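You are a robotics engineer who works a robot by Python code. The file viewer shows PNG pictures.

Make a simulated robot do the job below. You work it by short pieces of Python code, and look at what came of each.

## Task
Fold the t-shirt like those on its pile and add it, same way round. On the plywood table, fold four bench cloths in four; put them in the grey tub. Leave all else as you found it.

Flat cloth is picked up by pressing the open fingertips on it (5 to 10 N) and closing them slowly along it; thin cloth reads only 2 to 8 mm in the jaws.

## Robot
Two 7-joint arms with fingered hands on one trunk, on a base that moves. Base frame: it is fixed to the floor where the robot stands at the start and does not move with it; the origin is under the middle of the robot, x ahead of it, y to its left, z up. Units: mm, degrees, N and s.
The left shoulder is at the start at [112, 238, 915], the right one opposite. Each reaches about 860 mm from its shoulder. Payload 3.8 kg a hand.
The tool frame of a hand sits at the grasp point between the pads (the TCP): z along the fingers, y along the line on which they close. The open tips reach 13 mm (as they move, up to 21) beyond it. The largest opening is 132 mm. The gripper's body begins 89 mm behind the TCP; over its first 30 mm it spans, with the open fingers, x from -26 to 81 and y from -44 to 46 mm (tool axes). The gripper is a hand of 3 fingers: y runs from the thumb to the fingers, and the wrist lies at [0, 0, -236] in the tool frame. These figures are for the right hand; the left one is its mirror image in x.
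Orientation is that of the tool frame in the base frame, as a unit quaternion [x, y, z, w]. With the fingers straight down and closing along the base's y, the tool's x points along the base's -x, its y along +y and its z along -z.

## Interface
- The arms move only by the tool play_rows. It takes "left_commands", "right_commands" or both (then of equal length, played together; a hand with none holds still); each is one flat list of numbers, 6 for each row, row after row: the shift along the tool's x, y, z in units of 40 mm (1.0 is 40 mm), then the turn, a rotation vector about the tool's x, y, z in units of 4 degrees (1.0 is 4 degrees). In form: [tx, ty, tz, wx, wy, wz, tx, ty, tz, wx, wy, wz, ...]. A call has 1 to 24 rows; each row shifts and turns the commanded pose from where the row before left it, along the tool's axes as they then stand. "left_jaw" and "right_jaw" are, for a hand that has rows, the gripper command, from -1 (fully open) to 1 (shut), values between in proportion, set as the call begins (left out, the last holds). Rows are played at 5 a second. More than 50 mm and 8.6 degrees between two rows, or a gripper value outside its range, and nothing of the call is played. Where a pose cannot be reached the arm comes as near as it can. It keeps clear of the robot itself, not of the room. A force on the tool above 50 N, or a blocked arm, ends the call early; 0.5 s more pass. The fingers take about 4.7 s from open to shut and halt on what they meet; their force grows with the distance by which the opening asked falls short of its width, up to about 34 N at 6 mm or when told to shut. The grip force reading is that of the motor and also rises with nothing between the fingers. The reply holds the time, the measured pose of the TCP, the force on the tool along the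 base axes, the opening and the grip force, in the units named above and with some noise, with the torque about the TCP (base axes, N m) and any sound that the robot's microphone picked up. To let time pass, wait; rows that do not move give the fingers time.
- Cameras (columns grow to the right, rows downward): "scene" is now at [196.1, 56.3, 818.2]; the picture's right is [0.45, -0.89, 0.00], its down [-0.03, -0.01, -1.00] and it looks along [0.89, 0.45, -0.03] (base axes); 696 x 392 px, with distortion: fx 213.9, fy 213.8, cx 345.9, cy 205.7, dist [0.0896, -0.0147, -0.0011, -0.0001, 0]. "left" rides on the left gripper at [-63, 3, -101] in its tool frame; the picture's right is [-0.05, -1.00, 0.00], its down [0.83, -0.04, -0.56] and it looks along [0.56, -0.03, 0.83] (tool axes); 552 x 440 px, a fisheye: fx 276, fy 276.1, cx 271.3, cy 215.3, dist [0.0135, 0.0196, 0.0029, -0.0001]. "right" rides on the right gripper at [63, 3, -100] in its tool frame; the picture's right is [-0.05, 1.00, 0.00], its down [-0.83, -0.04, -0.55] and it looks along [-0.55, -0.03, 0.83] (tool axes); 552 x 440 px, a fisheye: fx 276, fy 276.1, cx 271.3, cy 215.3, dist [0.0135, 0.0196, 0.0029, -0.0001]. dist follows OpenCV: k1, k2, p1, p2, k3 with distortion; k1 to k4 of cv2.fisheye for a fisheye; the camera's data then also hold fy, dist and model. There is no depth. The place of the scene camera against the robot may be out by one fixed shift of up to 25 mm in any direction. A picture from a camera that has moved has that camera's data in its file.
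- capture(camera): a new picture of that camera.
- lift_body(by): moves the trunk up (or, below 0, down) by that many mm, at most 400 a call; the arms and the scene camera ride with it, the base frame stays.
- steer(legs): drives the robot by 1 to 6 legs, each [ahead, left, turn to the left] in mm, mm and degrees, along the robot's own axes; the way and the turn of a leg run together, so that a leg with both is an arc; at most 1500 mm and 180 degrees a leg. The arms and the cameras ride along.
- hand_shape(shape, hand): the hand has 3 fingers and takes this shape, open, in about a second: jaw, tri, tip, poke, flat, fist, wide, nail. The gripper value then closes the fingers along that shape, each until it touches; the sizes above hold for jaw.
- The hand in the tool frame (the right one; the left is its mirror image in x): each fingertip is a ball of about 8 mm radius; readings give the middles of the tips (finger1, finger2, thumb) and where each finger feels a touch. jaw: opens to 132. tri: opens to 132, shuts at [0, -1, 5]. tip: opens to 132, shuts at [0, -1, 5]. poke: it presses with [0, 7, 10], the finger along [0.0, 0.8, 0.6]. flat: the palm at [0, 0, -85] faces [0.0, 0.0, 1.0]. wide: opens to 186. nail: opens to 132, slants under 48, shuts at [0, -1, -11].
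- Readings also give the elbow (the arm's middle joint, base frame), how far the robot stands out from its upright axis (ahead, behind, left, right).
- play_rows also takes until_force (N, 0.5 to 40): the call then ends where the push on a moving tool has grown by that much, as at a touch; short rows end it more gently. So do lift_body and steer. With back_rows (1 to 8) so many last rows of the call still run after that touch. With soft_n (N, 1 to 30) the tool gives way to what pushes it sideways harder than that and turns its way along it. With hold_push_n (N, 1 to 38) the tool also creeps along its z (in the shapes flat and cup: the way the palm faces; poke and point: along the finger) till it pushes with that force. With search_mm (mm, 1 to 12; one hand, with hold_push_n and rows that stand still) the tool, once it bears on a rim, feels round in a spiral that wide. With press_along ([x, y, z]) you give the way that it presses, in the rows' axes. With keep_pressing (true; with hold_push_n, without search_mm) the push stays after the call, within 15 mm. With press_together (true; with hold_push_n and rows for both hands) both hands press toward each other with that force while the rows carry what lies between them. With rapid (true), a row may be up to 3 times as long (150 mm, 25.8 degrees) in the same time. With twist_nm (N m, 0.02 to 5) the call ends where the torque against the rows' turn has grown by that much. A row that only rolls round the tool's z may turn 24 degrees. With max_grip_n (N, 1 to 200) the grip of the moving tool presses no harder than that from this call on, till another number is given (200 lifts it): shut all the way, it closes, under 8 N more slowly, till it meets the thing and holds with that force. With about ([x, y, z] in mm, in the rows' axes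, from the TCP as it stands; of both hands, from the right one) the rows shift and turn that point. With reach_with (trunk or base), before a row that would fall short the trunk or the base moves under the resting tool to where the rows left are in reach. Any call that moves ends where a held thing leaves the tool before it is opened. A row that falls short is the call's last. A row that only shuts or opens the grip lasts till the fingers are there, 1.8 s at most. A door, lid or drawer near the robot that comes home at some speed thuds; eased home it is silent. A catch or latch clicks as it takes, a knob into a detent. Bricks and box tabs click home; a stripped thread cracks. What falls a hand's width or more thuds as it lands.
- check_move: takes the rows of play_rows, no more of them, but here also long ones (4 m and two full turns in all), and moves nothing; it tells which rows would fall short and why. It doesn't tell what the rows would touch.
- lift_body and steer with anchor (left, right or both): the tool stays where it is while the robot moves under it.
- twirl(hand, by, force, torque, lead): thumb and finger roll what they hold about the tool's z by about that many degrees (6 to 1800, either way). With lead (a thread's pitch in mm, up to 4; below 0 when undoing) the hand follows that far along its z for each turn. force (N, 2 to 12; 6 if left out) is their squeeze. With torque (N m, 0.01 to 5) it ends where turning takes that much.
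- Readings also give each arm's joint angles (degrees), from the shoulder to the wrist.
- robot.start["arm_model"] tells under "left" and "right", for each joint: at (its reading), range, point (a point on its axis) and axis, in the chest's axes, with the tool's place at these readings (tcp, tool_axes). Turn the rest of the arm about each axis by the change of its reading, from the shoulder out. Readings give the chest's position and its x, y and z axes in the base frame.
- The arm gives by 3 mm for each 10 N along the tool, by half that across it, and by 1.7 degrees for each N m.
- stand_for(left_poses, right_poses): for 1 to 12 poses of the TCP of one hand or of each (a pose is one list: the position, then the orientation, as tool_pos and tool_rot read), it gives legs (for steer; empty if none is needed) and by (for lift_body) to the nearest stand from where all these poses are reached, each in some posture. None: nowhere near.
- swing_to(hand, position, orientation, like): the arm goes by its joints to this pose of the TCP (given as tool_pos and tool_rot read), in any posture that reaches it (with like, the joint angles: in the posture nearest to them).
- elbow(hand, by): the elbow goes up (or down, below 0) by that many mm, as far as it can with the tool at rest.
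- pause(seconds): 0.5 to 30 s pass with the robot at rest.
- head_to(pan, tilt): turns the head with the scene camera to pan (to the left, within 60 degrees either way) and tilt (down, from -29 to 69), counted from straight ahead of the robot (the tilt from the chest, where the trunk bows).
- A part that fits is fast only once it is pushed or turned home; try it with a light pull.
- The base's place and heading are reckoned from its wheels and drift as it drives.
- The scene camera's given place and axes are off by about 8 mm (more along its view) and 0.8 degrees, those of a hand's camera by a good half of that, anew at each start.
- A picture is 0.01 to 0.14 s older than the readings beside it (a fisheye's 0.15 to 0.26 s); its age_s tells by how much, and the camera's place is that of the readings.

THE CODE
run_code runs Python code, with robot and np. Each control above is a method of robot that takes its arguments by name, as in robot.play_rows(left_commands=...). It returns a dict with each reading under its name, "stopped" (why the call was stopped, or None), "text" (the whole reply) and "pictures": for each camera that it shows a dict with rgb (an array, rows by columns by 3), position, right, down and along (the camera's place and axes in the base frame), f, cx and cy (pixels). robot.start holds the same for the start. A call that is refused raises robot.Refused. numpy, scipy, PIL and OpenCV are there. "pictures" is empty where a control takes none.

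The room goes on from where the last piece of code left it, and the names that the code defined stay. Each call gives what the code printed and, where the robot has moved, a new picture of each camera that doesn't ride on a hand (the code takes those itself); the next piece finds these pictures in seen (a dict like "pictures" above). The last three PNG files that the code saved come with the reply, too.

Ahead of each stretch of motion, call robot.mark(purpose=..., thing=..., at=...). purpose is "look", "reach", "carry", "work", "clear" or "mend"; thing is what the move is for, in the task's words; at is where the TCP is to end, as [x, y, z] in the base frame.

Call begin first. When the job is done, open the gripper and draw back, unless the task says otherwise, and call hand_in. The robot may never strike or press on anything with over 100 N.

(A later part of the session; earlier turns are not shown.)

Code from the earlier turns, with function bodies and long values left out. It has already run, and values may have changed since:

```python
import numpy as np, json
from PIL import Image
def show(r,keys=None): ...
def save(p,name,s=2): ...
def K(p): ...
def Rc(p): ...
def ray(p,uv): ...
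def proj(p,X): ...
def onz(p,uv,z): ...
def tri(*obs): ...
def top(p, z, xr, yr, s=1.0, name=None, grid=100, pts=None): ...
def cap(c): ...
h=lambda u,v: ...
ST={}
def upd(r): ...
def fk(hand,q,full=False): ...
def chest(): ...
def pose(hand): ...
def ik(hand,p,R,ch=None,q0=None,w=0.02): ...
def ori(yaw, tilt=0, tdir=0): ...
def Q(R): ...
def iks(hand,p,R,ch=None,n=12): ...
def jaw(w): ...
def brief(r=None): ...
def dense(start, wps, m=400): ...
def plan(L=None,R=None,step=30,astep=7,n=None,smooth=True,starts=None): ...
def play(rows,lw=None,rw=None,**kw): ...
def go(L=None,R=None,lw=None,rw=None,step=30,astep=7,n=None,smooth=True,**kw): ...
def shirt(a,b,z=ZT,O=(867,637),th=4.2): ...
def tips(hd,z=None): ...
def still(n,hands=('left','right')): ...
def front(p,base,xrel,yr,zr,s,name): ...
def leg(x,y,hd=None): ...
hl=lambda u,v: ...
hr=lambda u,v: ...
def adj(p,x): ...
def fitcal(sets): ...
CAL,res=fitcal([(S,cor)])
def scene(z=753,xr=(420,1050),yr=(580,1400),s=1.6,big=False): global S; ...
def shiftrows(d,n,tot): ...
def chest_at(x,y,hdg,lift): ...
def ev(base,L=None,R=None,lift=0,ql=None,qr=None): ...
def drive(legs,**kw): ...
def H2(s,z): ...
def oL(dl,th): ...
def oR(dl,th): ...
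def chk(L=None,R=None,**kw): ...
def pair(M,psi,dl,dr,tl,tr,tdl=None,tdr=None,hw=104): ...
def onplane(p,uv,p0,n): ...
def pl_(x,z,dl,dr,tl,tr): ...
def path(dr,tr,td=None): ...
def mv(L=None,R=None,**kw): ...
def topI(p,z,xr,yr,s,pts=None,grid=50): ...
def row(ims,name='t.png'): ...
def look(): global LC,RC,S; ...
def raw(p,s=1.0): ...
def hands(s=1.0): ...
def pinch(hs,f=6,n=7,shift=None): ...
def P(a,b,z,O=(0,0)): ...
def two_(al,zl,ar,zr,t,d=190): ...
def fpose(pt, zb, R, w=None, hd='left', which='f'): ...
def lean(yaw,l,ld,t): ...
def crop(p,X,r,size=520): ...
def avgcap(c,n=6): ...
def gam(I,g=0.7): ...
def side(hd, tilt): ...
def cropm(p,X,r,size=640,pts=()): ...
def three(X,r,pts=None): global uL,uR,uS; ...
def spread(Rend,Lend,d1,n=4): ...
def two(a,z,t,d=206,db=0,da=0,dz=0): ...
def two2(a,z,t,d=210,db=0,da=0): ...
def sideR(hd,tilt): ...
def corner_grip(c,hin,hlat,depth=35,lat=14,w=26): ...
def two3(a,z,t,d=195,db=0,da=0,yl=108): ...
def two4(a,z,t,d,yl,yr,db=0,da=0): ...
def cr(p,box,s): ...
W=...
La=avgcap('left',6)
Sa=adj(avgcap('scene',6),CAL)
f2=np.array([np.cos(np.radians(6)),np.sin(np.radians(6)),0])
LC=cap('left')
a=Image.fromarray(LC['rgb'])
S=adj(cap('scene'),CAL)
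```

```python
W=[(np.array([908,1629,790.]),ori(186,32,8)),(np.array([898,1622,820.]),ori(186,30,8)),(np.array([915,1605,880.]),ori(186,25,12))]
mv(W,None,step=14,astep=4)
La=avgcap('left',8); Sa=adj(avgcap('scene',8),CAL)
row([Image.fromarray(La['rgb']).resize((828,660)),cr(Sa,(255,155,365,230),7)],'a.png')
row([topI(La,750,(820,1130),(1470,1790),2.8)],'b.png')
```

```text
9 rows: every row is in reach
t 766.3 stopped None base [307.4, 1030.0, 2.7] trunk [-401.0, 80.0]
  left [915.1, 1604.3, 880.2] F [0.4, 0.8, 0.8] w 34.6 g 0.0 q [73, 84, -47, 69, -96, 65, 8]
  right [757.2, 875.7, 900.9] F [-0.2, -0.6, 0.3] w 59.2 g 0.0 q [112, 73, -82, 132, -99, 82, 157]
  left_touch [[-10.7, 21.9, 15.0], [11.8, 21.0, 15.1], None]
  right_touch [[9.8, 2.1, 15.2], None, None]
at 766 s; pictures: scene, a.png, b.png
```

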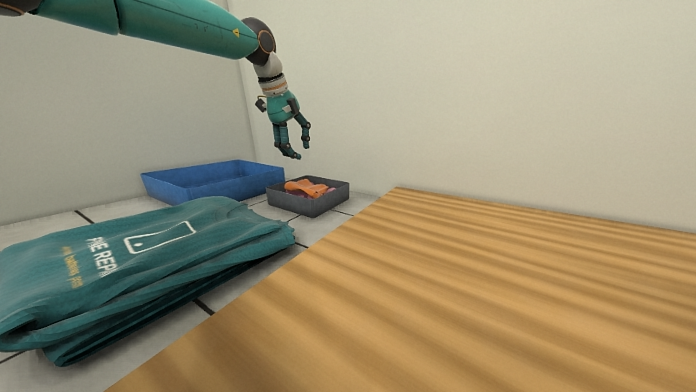

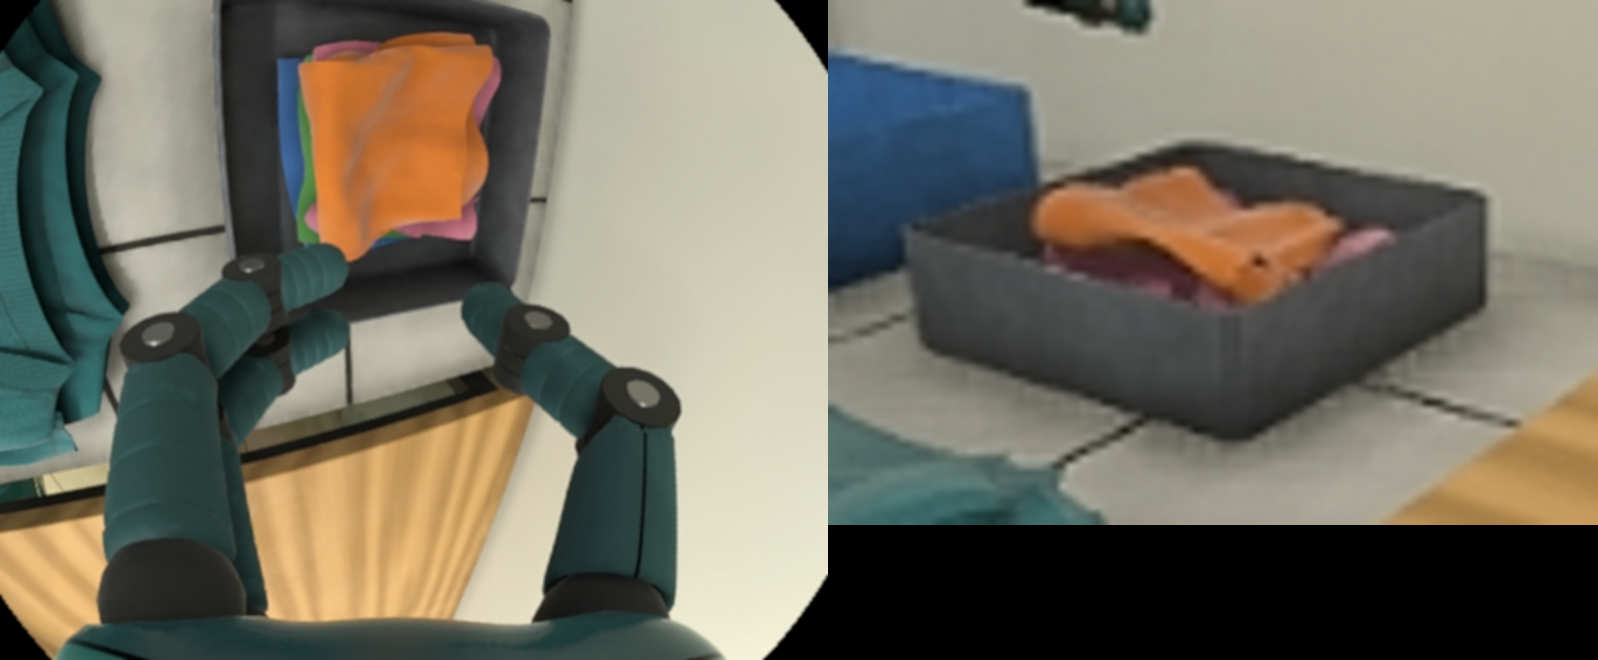

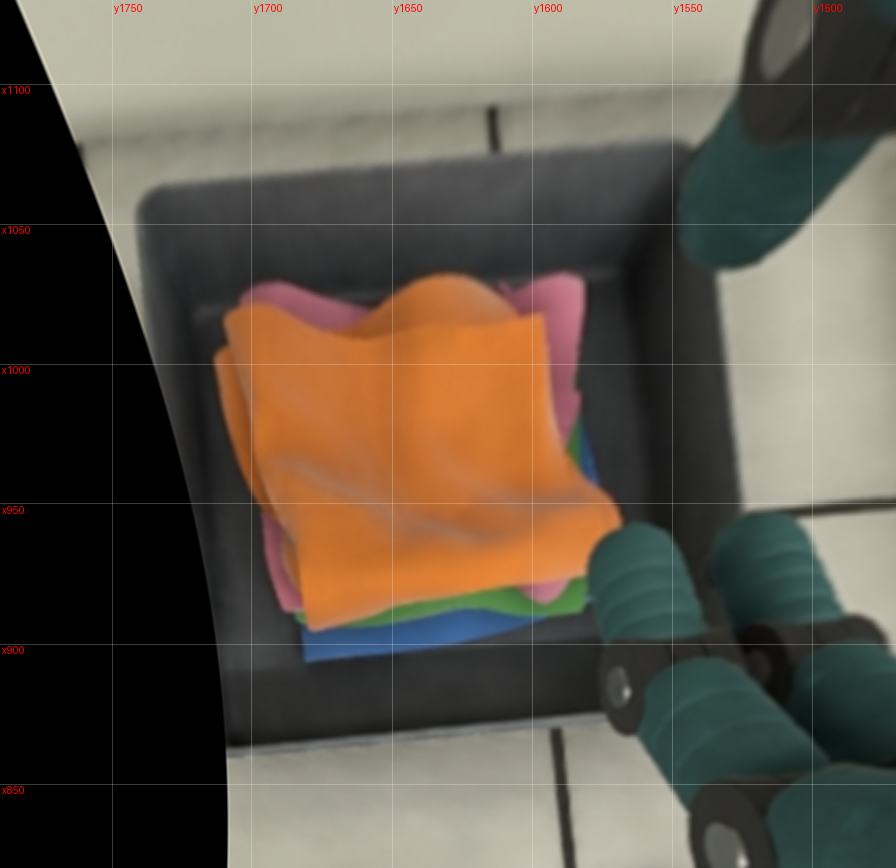

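```python
La=avgcap('left',16); Sa=adj(avgcap('scene',24),CAL)
def crs(p,box,s,g=1.0):
    I=Image.fromarray(p['rgb']).crop(box); I=I.resize((I.width*s,I.height*s),Image.LANCZOS)
    return I
from PIL import ImageFilter
crs(La,(170,10,350,190),6).filter(ImageFilter.UnsharpMask(8,120,0)).save('a.png')
crs(Sa,(275,170,345,210),18).filter(ImageFilter.UnsharpMask(14,120,0)).save('b.png')
print(La['position'],Sa['position'])
```

```text
[ 863.8 1657.7  972.6] [ 493.11253131 1107.49483166  961.03489266]
at 766 s; pictures: a.png, b.png
```

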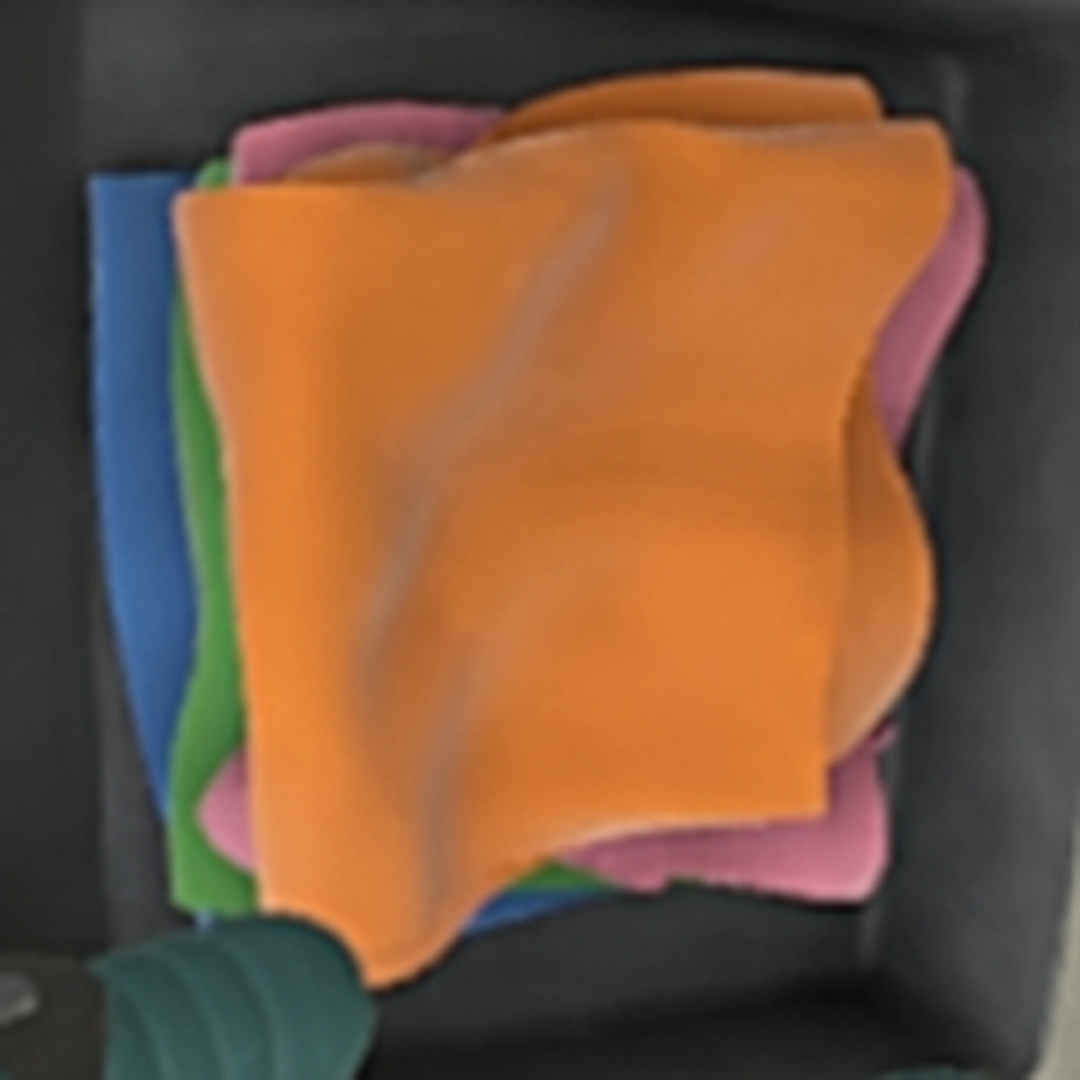

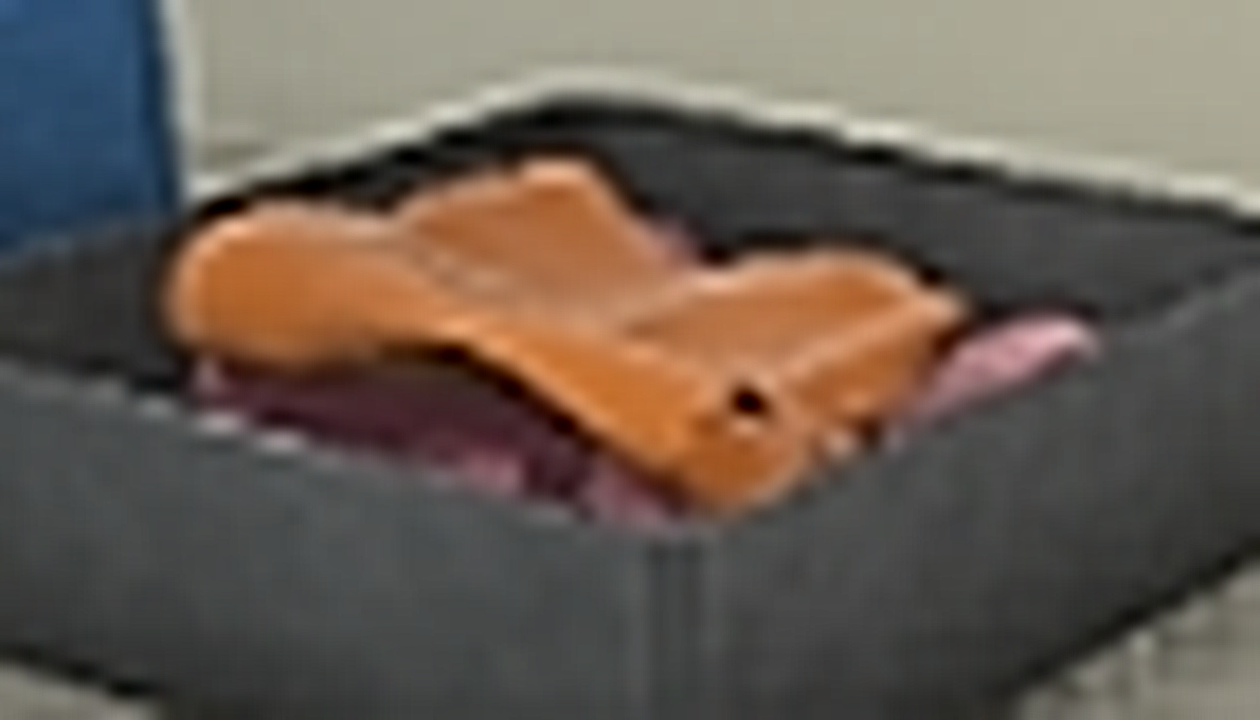

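```python
rim=np.array([[1060,1738,747],[1078,1545,747],[878,1522,747],[858,1715,747]],float)
for q in rim: print(q, np.round(proj(Sa,q),1))
for z in (735,747,760,775):
    print(z,[np.round((np.array(proj(Sa,np.array([x,y,z],float))).ravel()-[275,170])*18).tolist() for x,y in((912,1678),(920,1635),(930,1580),(1015,1705),(1017,1597),(1030,1583))])
print([np.round((np.array(proj(Sa,q)).ravel()-[275,170])*18).tolist() for q in rim])
```

```text
[1060. 1738.  747.] [[307.  176.6]]
[1078. 1545.  747.] [[348.6 184.1]]
[ 878. 1522.  747.] [[312.1 201.6]]
[ 858. 1715.  747.] [[264.6 190.1]]
735 [[207.0, 391.0], [398.0, 427.0], [654.0, 475.0], [529.0, 243.0], [920.0, 337.0], [1019.0, 335.0]]
747 [[200.0, 329.0], [392.0, 363.0], [650.0, 410.0], [524.0, 187.0], [918.0, 278.0], [1018.0, 275.0]]
760 [[192.0, 260.0], [385.0, 293.0], [645.0, 338.0], [519.0, 126.0], [915.0, 212.0], [1016.0, 210.0]]
775 [[182.0, 180.0], [377.0, 211.0], [639.0, 253.0], [513.0, 54.0], [912.0, 135.0], [1014.0, 133.0]]
[[575.0, 119.0], [1325.0, 253.0], [668.0, 568.0], [-186.0, 362.0]]
at 766 s; pictures: none, as the robot has not moved
```

```python
import cv2
T=np.array(top(La,748,(860,1080),(1530,1750),3))
hsv=cv2.cvtColor(T,cv2.COLOR_RGB2HSV)
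m=((hsv[...,0]>7)&(hsv[...,0]<20)&(hsv[...,1]>110)&(hsv[...,2]>80)).astype(np.uint8)
cs,_=cv2.findContours(m,cv2.RETR_EXTERNAL,cv2.CHAIN_APPROX_NONE); c=max(cs,key=cv2.contourArea)
print('area',cv2.contourArea(c)/9,'hull',cv2.contourArea(cv2.convexHull(c))/9,'rect',np.array(cv2.minAreaRect(c)[1])/3,cv2.minAreaRect(c)[2])
for t,td in((0,8),(10,8),(15,38),(20,38),(20,96),(25,96),(30,96)):
    print(t,td,chk([(np.array([958,1650,790.]),ori(188,t,td)),(np.array([958,1650,750.]),ori(188,t,td))],None))
print(ST.keys())
```

```text
area 12490.555555555555 hull 13842.166666666666 rect [119.95343018 134.41756185] 78.9197998046875
5 rows: left hand would fall short: row 2, 3, 4, 5 (row 2: the arm is stretched; short by 12.0 mm and 2.0 degrees; no clear posture reaches the last pose from here; it does with the base 71.0 mm ahead and 71.0 to the left and the trunk moved by -150.0; with reach_with the robot looks for a place from which the rows are in reach)
0 8 False
5 rows: left hand would fall short: row 3, 4, 5 (row 3: the arm is stretched; short by 28.0 mm and 4.0 degrees; no clear posture reaches the last pose from here; it does with the base 71.0 mm ahead and 71.0 to the left; with reach_with the robot looks for a place from which the rows are in reach)
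10 8 False
5 rows: left hand would fall short: row 3, 4, 5 (row 3: the arm is stretched; short by 10.0 mm and 1.0 degrees; the last pose is in reach with the trunk moved by -100.0 mm; with reach_with the robot looks for a place from which the rows are in reach)
15 38 False
5 rows: left hand would fall short: row 4, 5 (row 4: the arm is stretched; short by 5.0 mm and 0.0 degrees; the last pose is in reach with the trunk moved by -50.0 mm; with reach_with the robot looks for a place from which the rows are in reach)
20 38 False
6 rows: left hand would fall short: row 3, 4, 5, 6 (row 3: the arm is stretched; short by 10.0 mm and 2.0 degrees; the last pose is in reach with the trunk moved by -250.0 mm; with reach_with the robot looks for a place from which the rows are in reach)
20 96 False
7 rows: left hand would fall short: row 4, 5, 6, 7 (row 4: the arm is stretched; short by 14.0 mm and 4.0 degrees; the last pose is in reach with the trunk moved by -200.0 mm; with reach_with the robot looks for a place from which the rows are in reach)
25 96 False
7 rows: left hand would fall short: row 4, 5, 6, 7 (row 4: the arm is stretched; short by 8.0 mm and 2.0 degrees; the last pose is in reach with the trunk moved by -150.0 mm; with reach_with the robot looks for a place from which the rows are in reach)
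30 96 False
dict_keys(['stopped', 'text', 'time_s', 'left_tool_pos', 'left_tool_rot', 'left_force', 'left_torque', 'left_grip_width', 'left_grasp_force', 'left_shape', 'left_fingertips', 'left_joint angles', 'left_elbow', 'right_tool_pos', 'right_tool_rot', 'right_force', 'right_torque', 'right_grip_width', 'right_grasp_force', 'right_shape', 'right_fingertips', 'right_joint angles', 'right_elbow', 'trunk travel left (down, up)', 'robot x, y, heading', 'stands out', 'chest position', 'chest axes', 'head pan, tilt', "left joints allow a turn about the tool's z of", "right joints allow a turn about the tool's z of", 'left_mean force', 'right_mean force', 'stops so far', 'stopped in leg 1', 'left hand out of reach, approached as far as the arm can', 'right hand out of reach, approached as far as the arm can', 'stopped in row 7 (left hand)', 'stopped in row 6 (left hand)', 'left_touch', 'right_touch'])
at 766 s; pictures: scene
```

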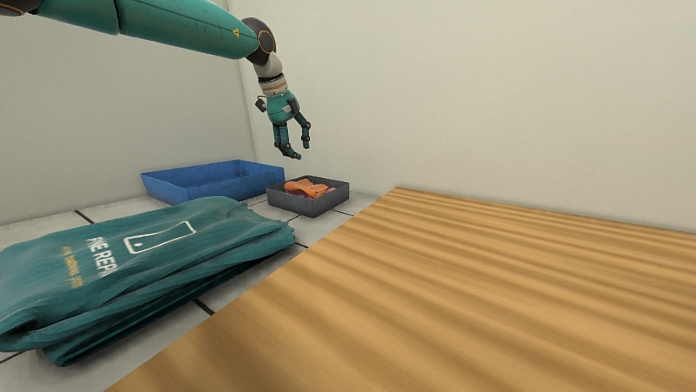

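```python
O=ori(188,29,20)
print(chk([(np.array([948,1652,806.]),O),(np.array([946,1652,755.]),O)],None))
robot.mark(purpose='work',thing='orange bench cloth',at=[946,1652,760])
mv([(np.array([948,1652,806.]),O)],None,step=24)
LC=cap('left'); a=Image.fromarray(LC['rgb']); print(tips('left').round())
r=play(shiftrows({'left':[-3,0,-50]},9,9),until_force=3.0); brief(); print(tips('left').round())
LC=cap('left'); S=adj(cap('scene'),CAL)
row([a,Image.fromarray(LC['rgb']),cr(S,(255,135,365,230),5)],'a.png')
```

```text
5 rows: every row is in reach
True
4 rows: every row is in reach
t 767.6 stopped None base [307.4, 1030.0, 2.7] trunk [-401.0, 80.0]
  left [947.5, 1651.9, 804.5] F [0.2, 0.8, 1.0] w 34.6 g 0.0 q [73, 72, -49, 49, -100, 54, 0]
  right [756.9, 875.8, 901.2] F [-0.2, -0.6, 0.0] w 59.2 g 0.1 q [112, 73, -82, 132, -99, 82, 157]
  left_touch [[-10.7, 21.9, 15.0], [11.8, 21.0, 15.1], None]
  right_touch [[9.8, 2.1, 15.2], None, None]
[[ 926. 1662.  790.]
 [ 931. 1638.  787.]
 [ 972. 1655.  814.]]
t 769.9 stopped None base [307.4, 1030.0, 2.7] trunk [-401.0, 80.0]
  left [944.4, 1652.2, 755.3] F [0.4, 0.8, 1.3] w 34.3 g 0.1 q [70, 68, -49, 45, -100, 50, -3]
  right [756.9, 875.8, 901.1] F [-0.1, -0.7, 0.4] w 59.2 g 0.1 q [112, 73, -82, 132, -99, 82, 157]
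  left_touch [[-10.7, 21.9, 15.0], [11.8, 21.0, 15.1], None]
  right_touch [[9.8, 2.1, 15.2], None, None]
[[ 923. 1662.  741.]
 [ 927. 1638.  738.]
 [ 969. 1656.  764.]]
at 770 s; pictures: scene, a.png
```

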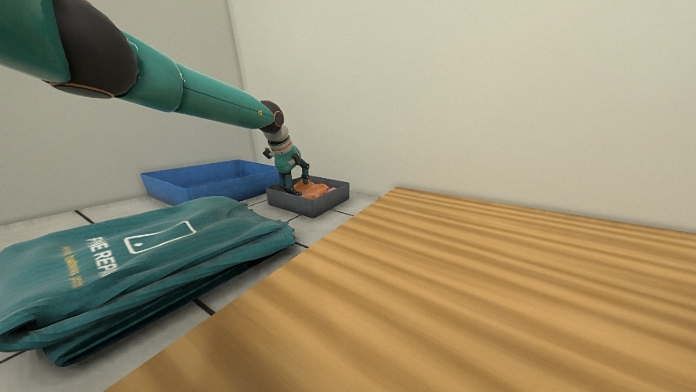

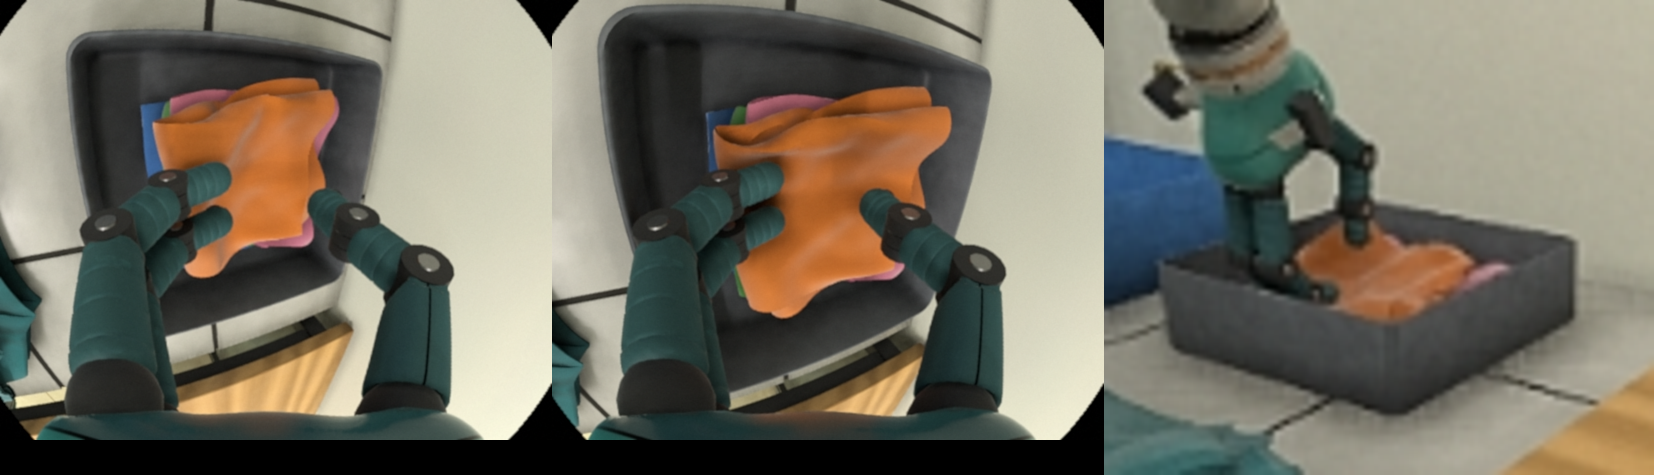

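```python
p0=pose('left')[0]
ok=chk([(p0+[-4,-1,-13],O)],None)
if ok:
    r=play(shiftrows({'left':[-4,-1,-13]},3,3),until_force=2.5); brief()
robot.mark(purpose='clear',thing='orange bench cloth',at=[915,1605,880])
p0=pose('left')[0]
mv([(p0+[0,0,45],O),(np.array([915,1605,880.]),ori(186,25,12))],None,step=22)
La=avgcap('left',12); Sa=adj(avgcap('scene',16),CAL)
row([crs(La,(170,10,350,190),4),crs(Sa,(262,165,357,222),9)],'a.png')
row([topI(La,748,(820,1130),(1470,1790),2.8)],'b.png')
```

```text
1 rows: every row is in reach
t 770.9 stopped None base [307.4, 1030.0, 2.7] trunk [-401.0, 80.0]
  left [941.2, 1651.0, 742.9] F [1.4, 1.0, 3.2] w 33.8 g 0.0 q [69, 68, -49, 45, -100, 48, -2]
  right [757.0, 875.7, 901.1] F [-0.3, -0.6, 0.2] w 59.2 g 0.1 q [112, 73, -82, 132, -99, 82, 157]
  left_touch [[-12.5, 57.5, -47.7], None, None]
  right_touch [[9.8, 2.1, 15.2], None, None]
7 rows: every row is in reach
t 773.0 stopped None base [307.4, 1030.0, 2.7] trunk [-401.0, 80.0]
  left [914.3, 1604.9, 879.8] F [0.1, 1.0, 0.9] w 34.0 g 0.0 q [75, 84, -49, 69, -95, 64, 9]
  right [756.9, 875.7, 901.2] F [-0.4, -0.5, 0.5] w 59.2 g 0.0 q [112, 73, -81, 132, -98, 82, 157]
  left_touch [[-12.5, 57.5, -47.7], None, None]
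  right_touch [[9.8, 2.1, 15.2], None, None]
at 773 s; pictures: scene, a.png, b.png
```

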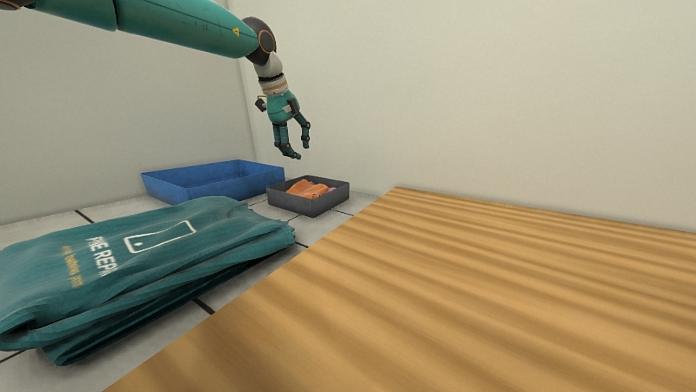

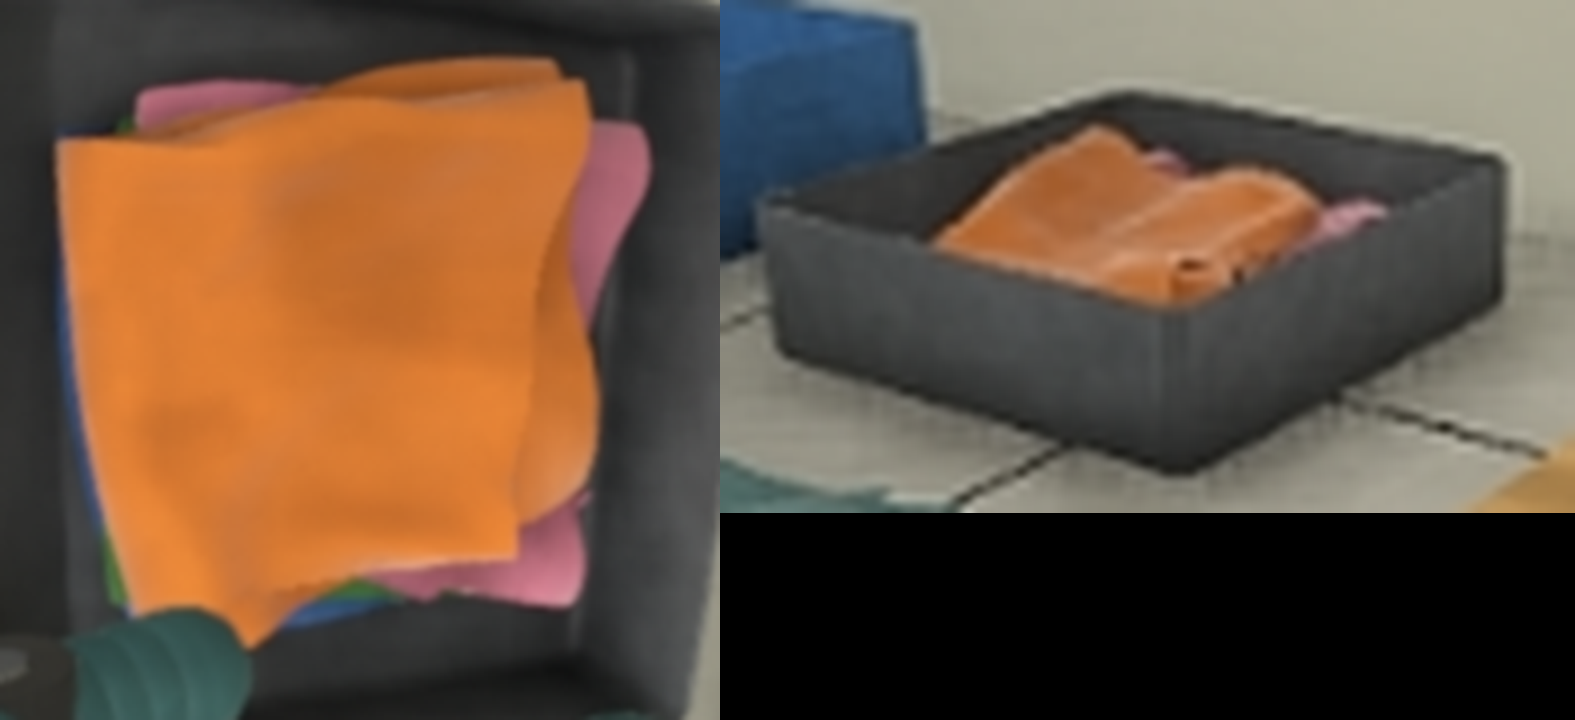

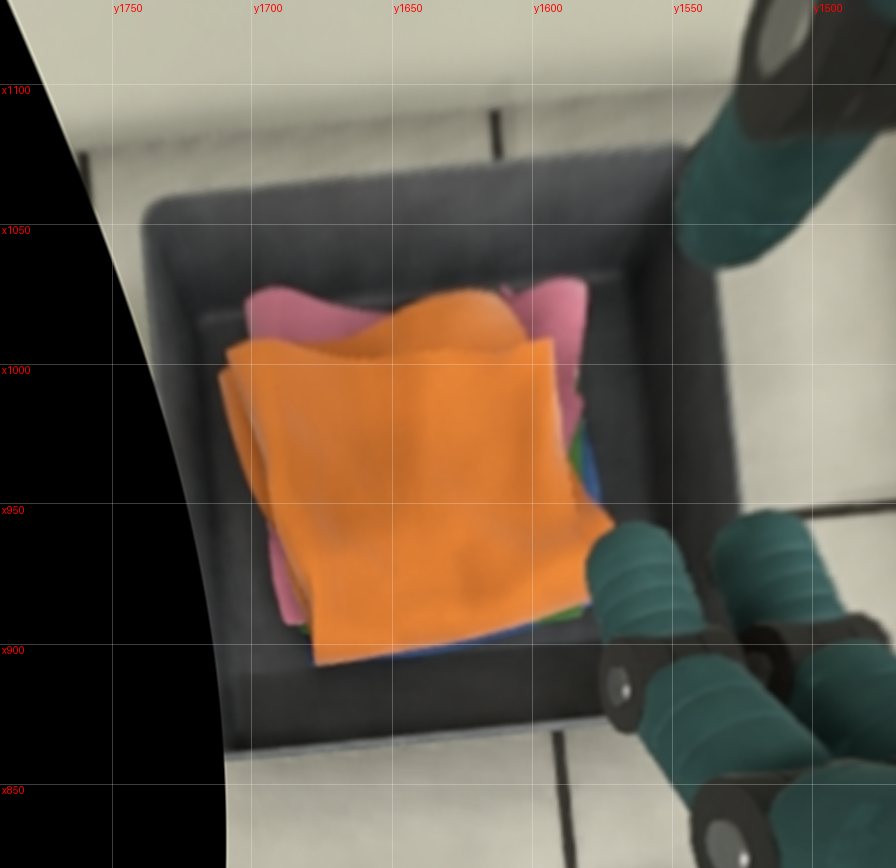

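```python
robot.mark(purpose='clear',thing='grey tub',at=[800,1250,925])
pr,Rr=pose('right')
W=[(np.array([870,1450,925.]),ori(185,27,12)),(np.array([800,1250,925.]),ori(184,28,5))]
Wr=[(pr+[0,0,6],Rr),(pr+[0,0,12],Rr)]
mv(W,Wr,lw=132,rw=132,step=30)
La=avgcap('left',6); Ra=avgcap('right',6); Sa=adj(avgcap('scene',8),CAL)
Image.fromarray(Sa['rgb']).resize((1392,784),Image.LANCZOS).save('a.png')
row([Image.fromarray(La['rgb']),Image.fromarray(Ra['rgb'])],'b.png')
```

```text
13 rows: every row is in reach
t 776.1 stopped None base [307.4, 1030.0, 2.7] trunk [-401.0, 80.0]
  left [799.8, 1249.9, 925.5] F [0.5, 1.0, 0.5] w 130.9 g 0.1 q [87, 72, -50, 130, -114, 92, 76]
  right [756.7, 876.3, 913.0] F [-0.1, -0.5, 0.1] w 131.6 g 0.0 q [113, 73, -80, 132, -97, 83, 156]
  left_touch [[-12.5, 57.5, -47.7], None, None]
  right_touch [[9.8, 2.1, 15.2], None, None]
at 776 s; pictures: scene, a.png, b.png
```

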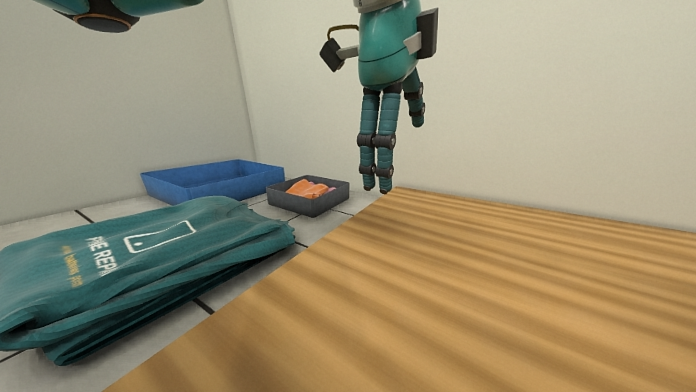

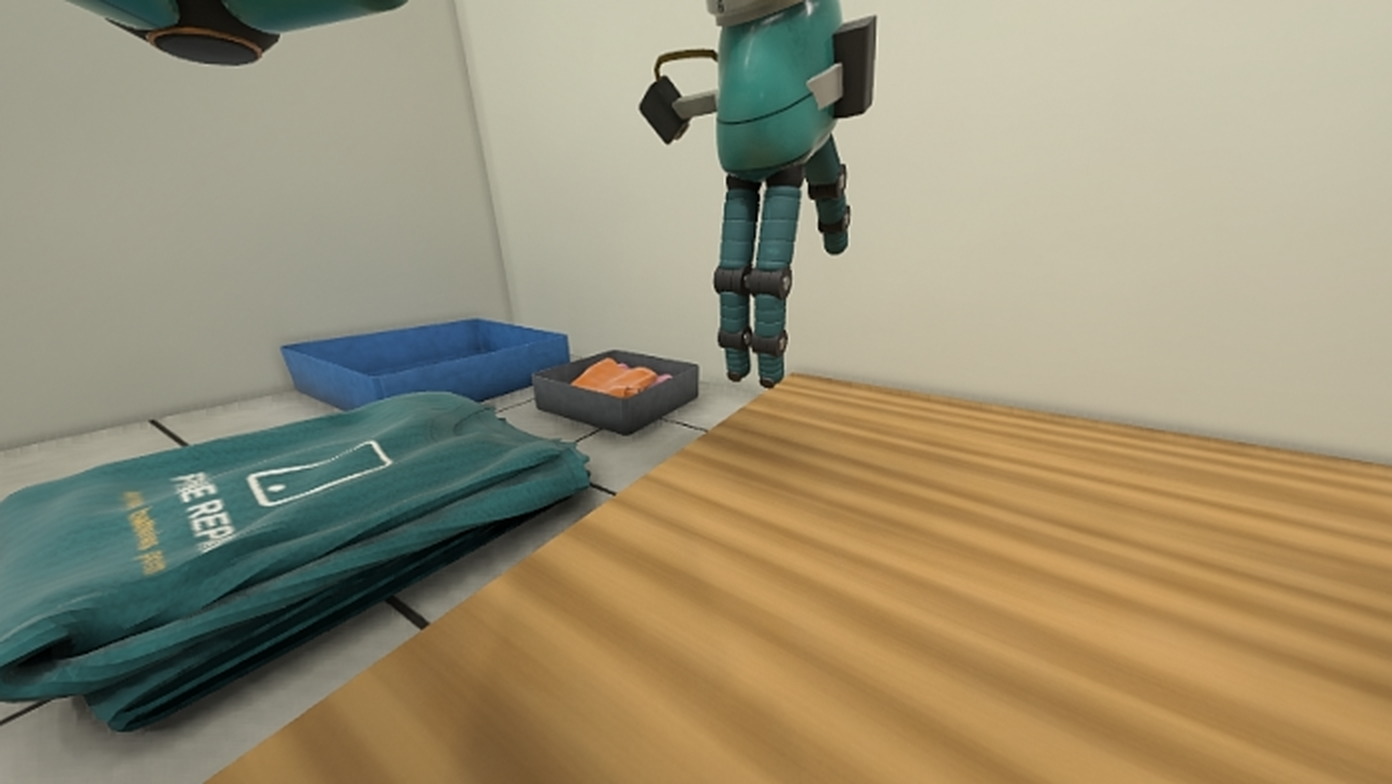

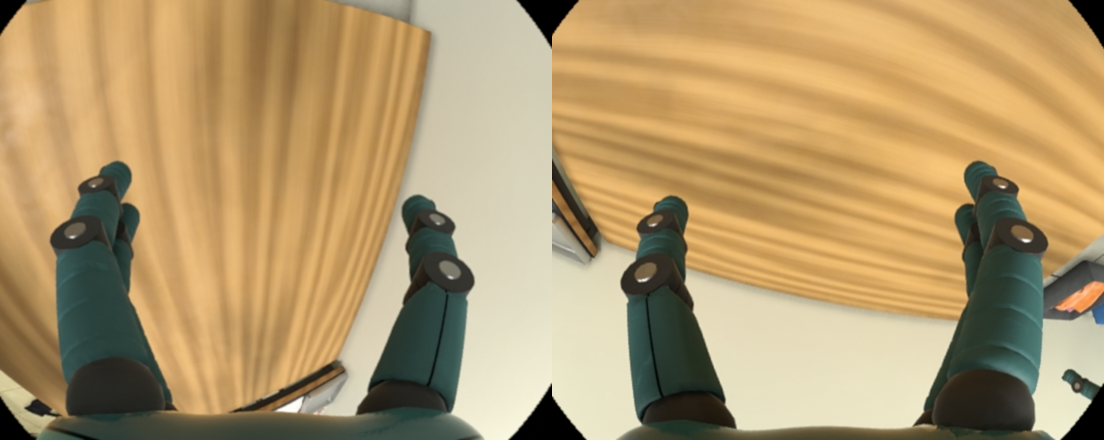

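Request:
hand_in()

```text
Handed in.
```

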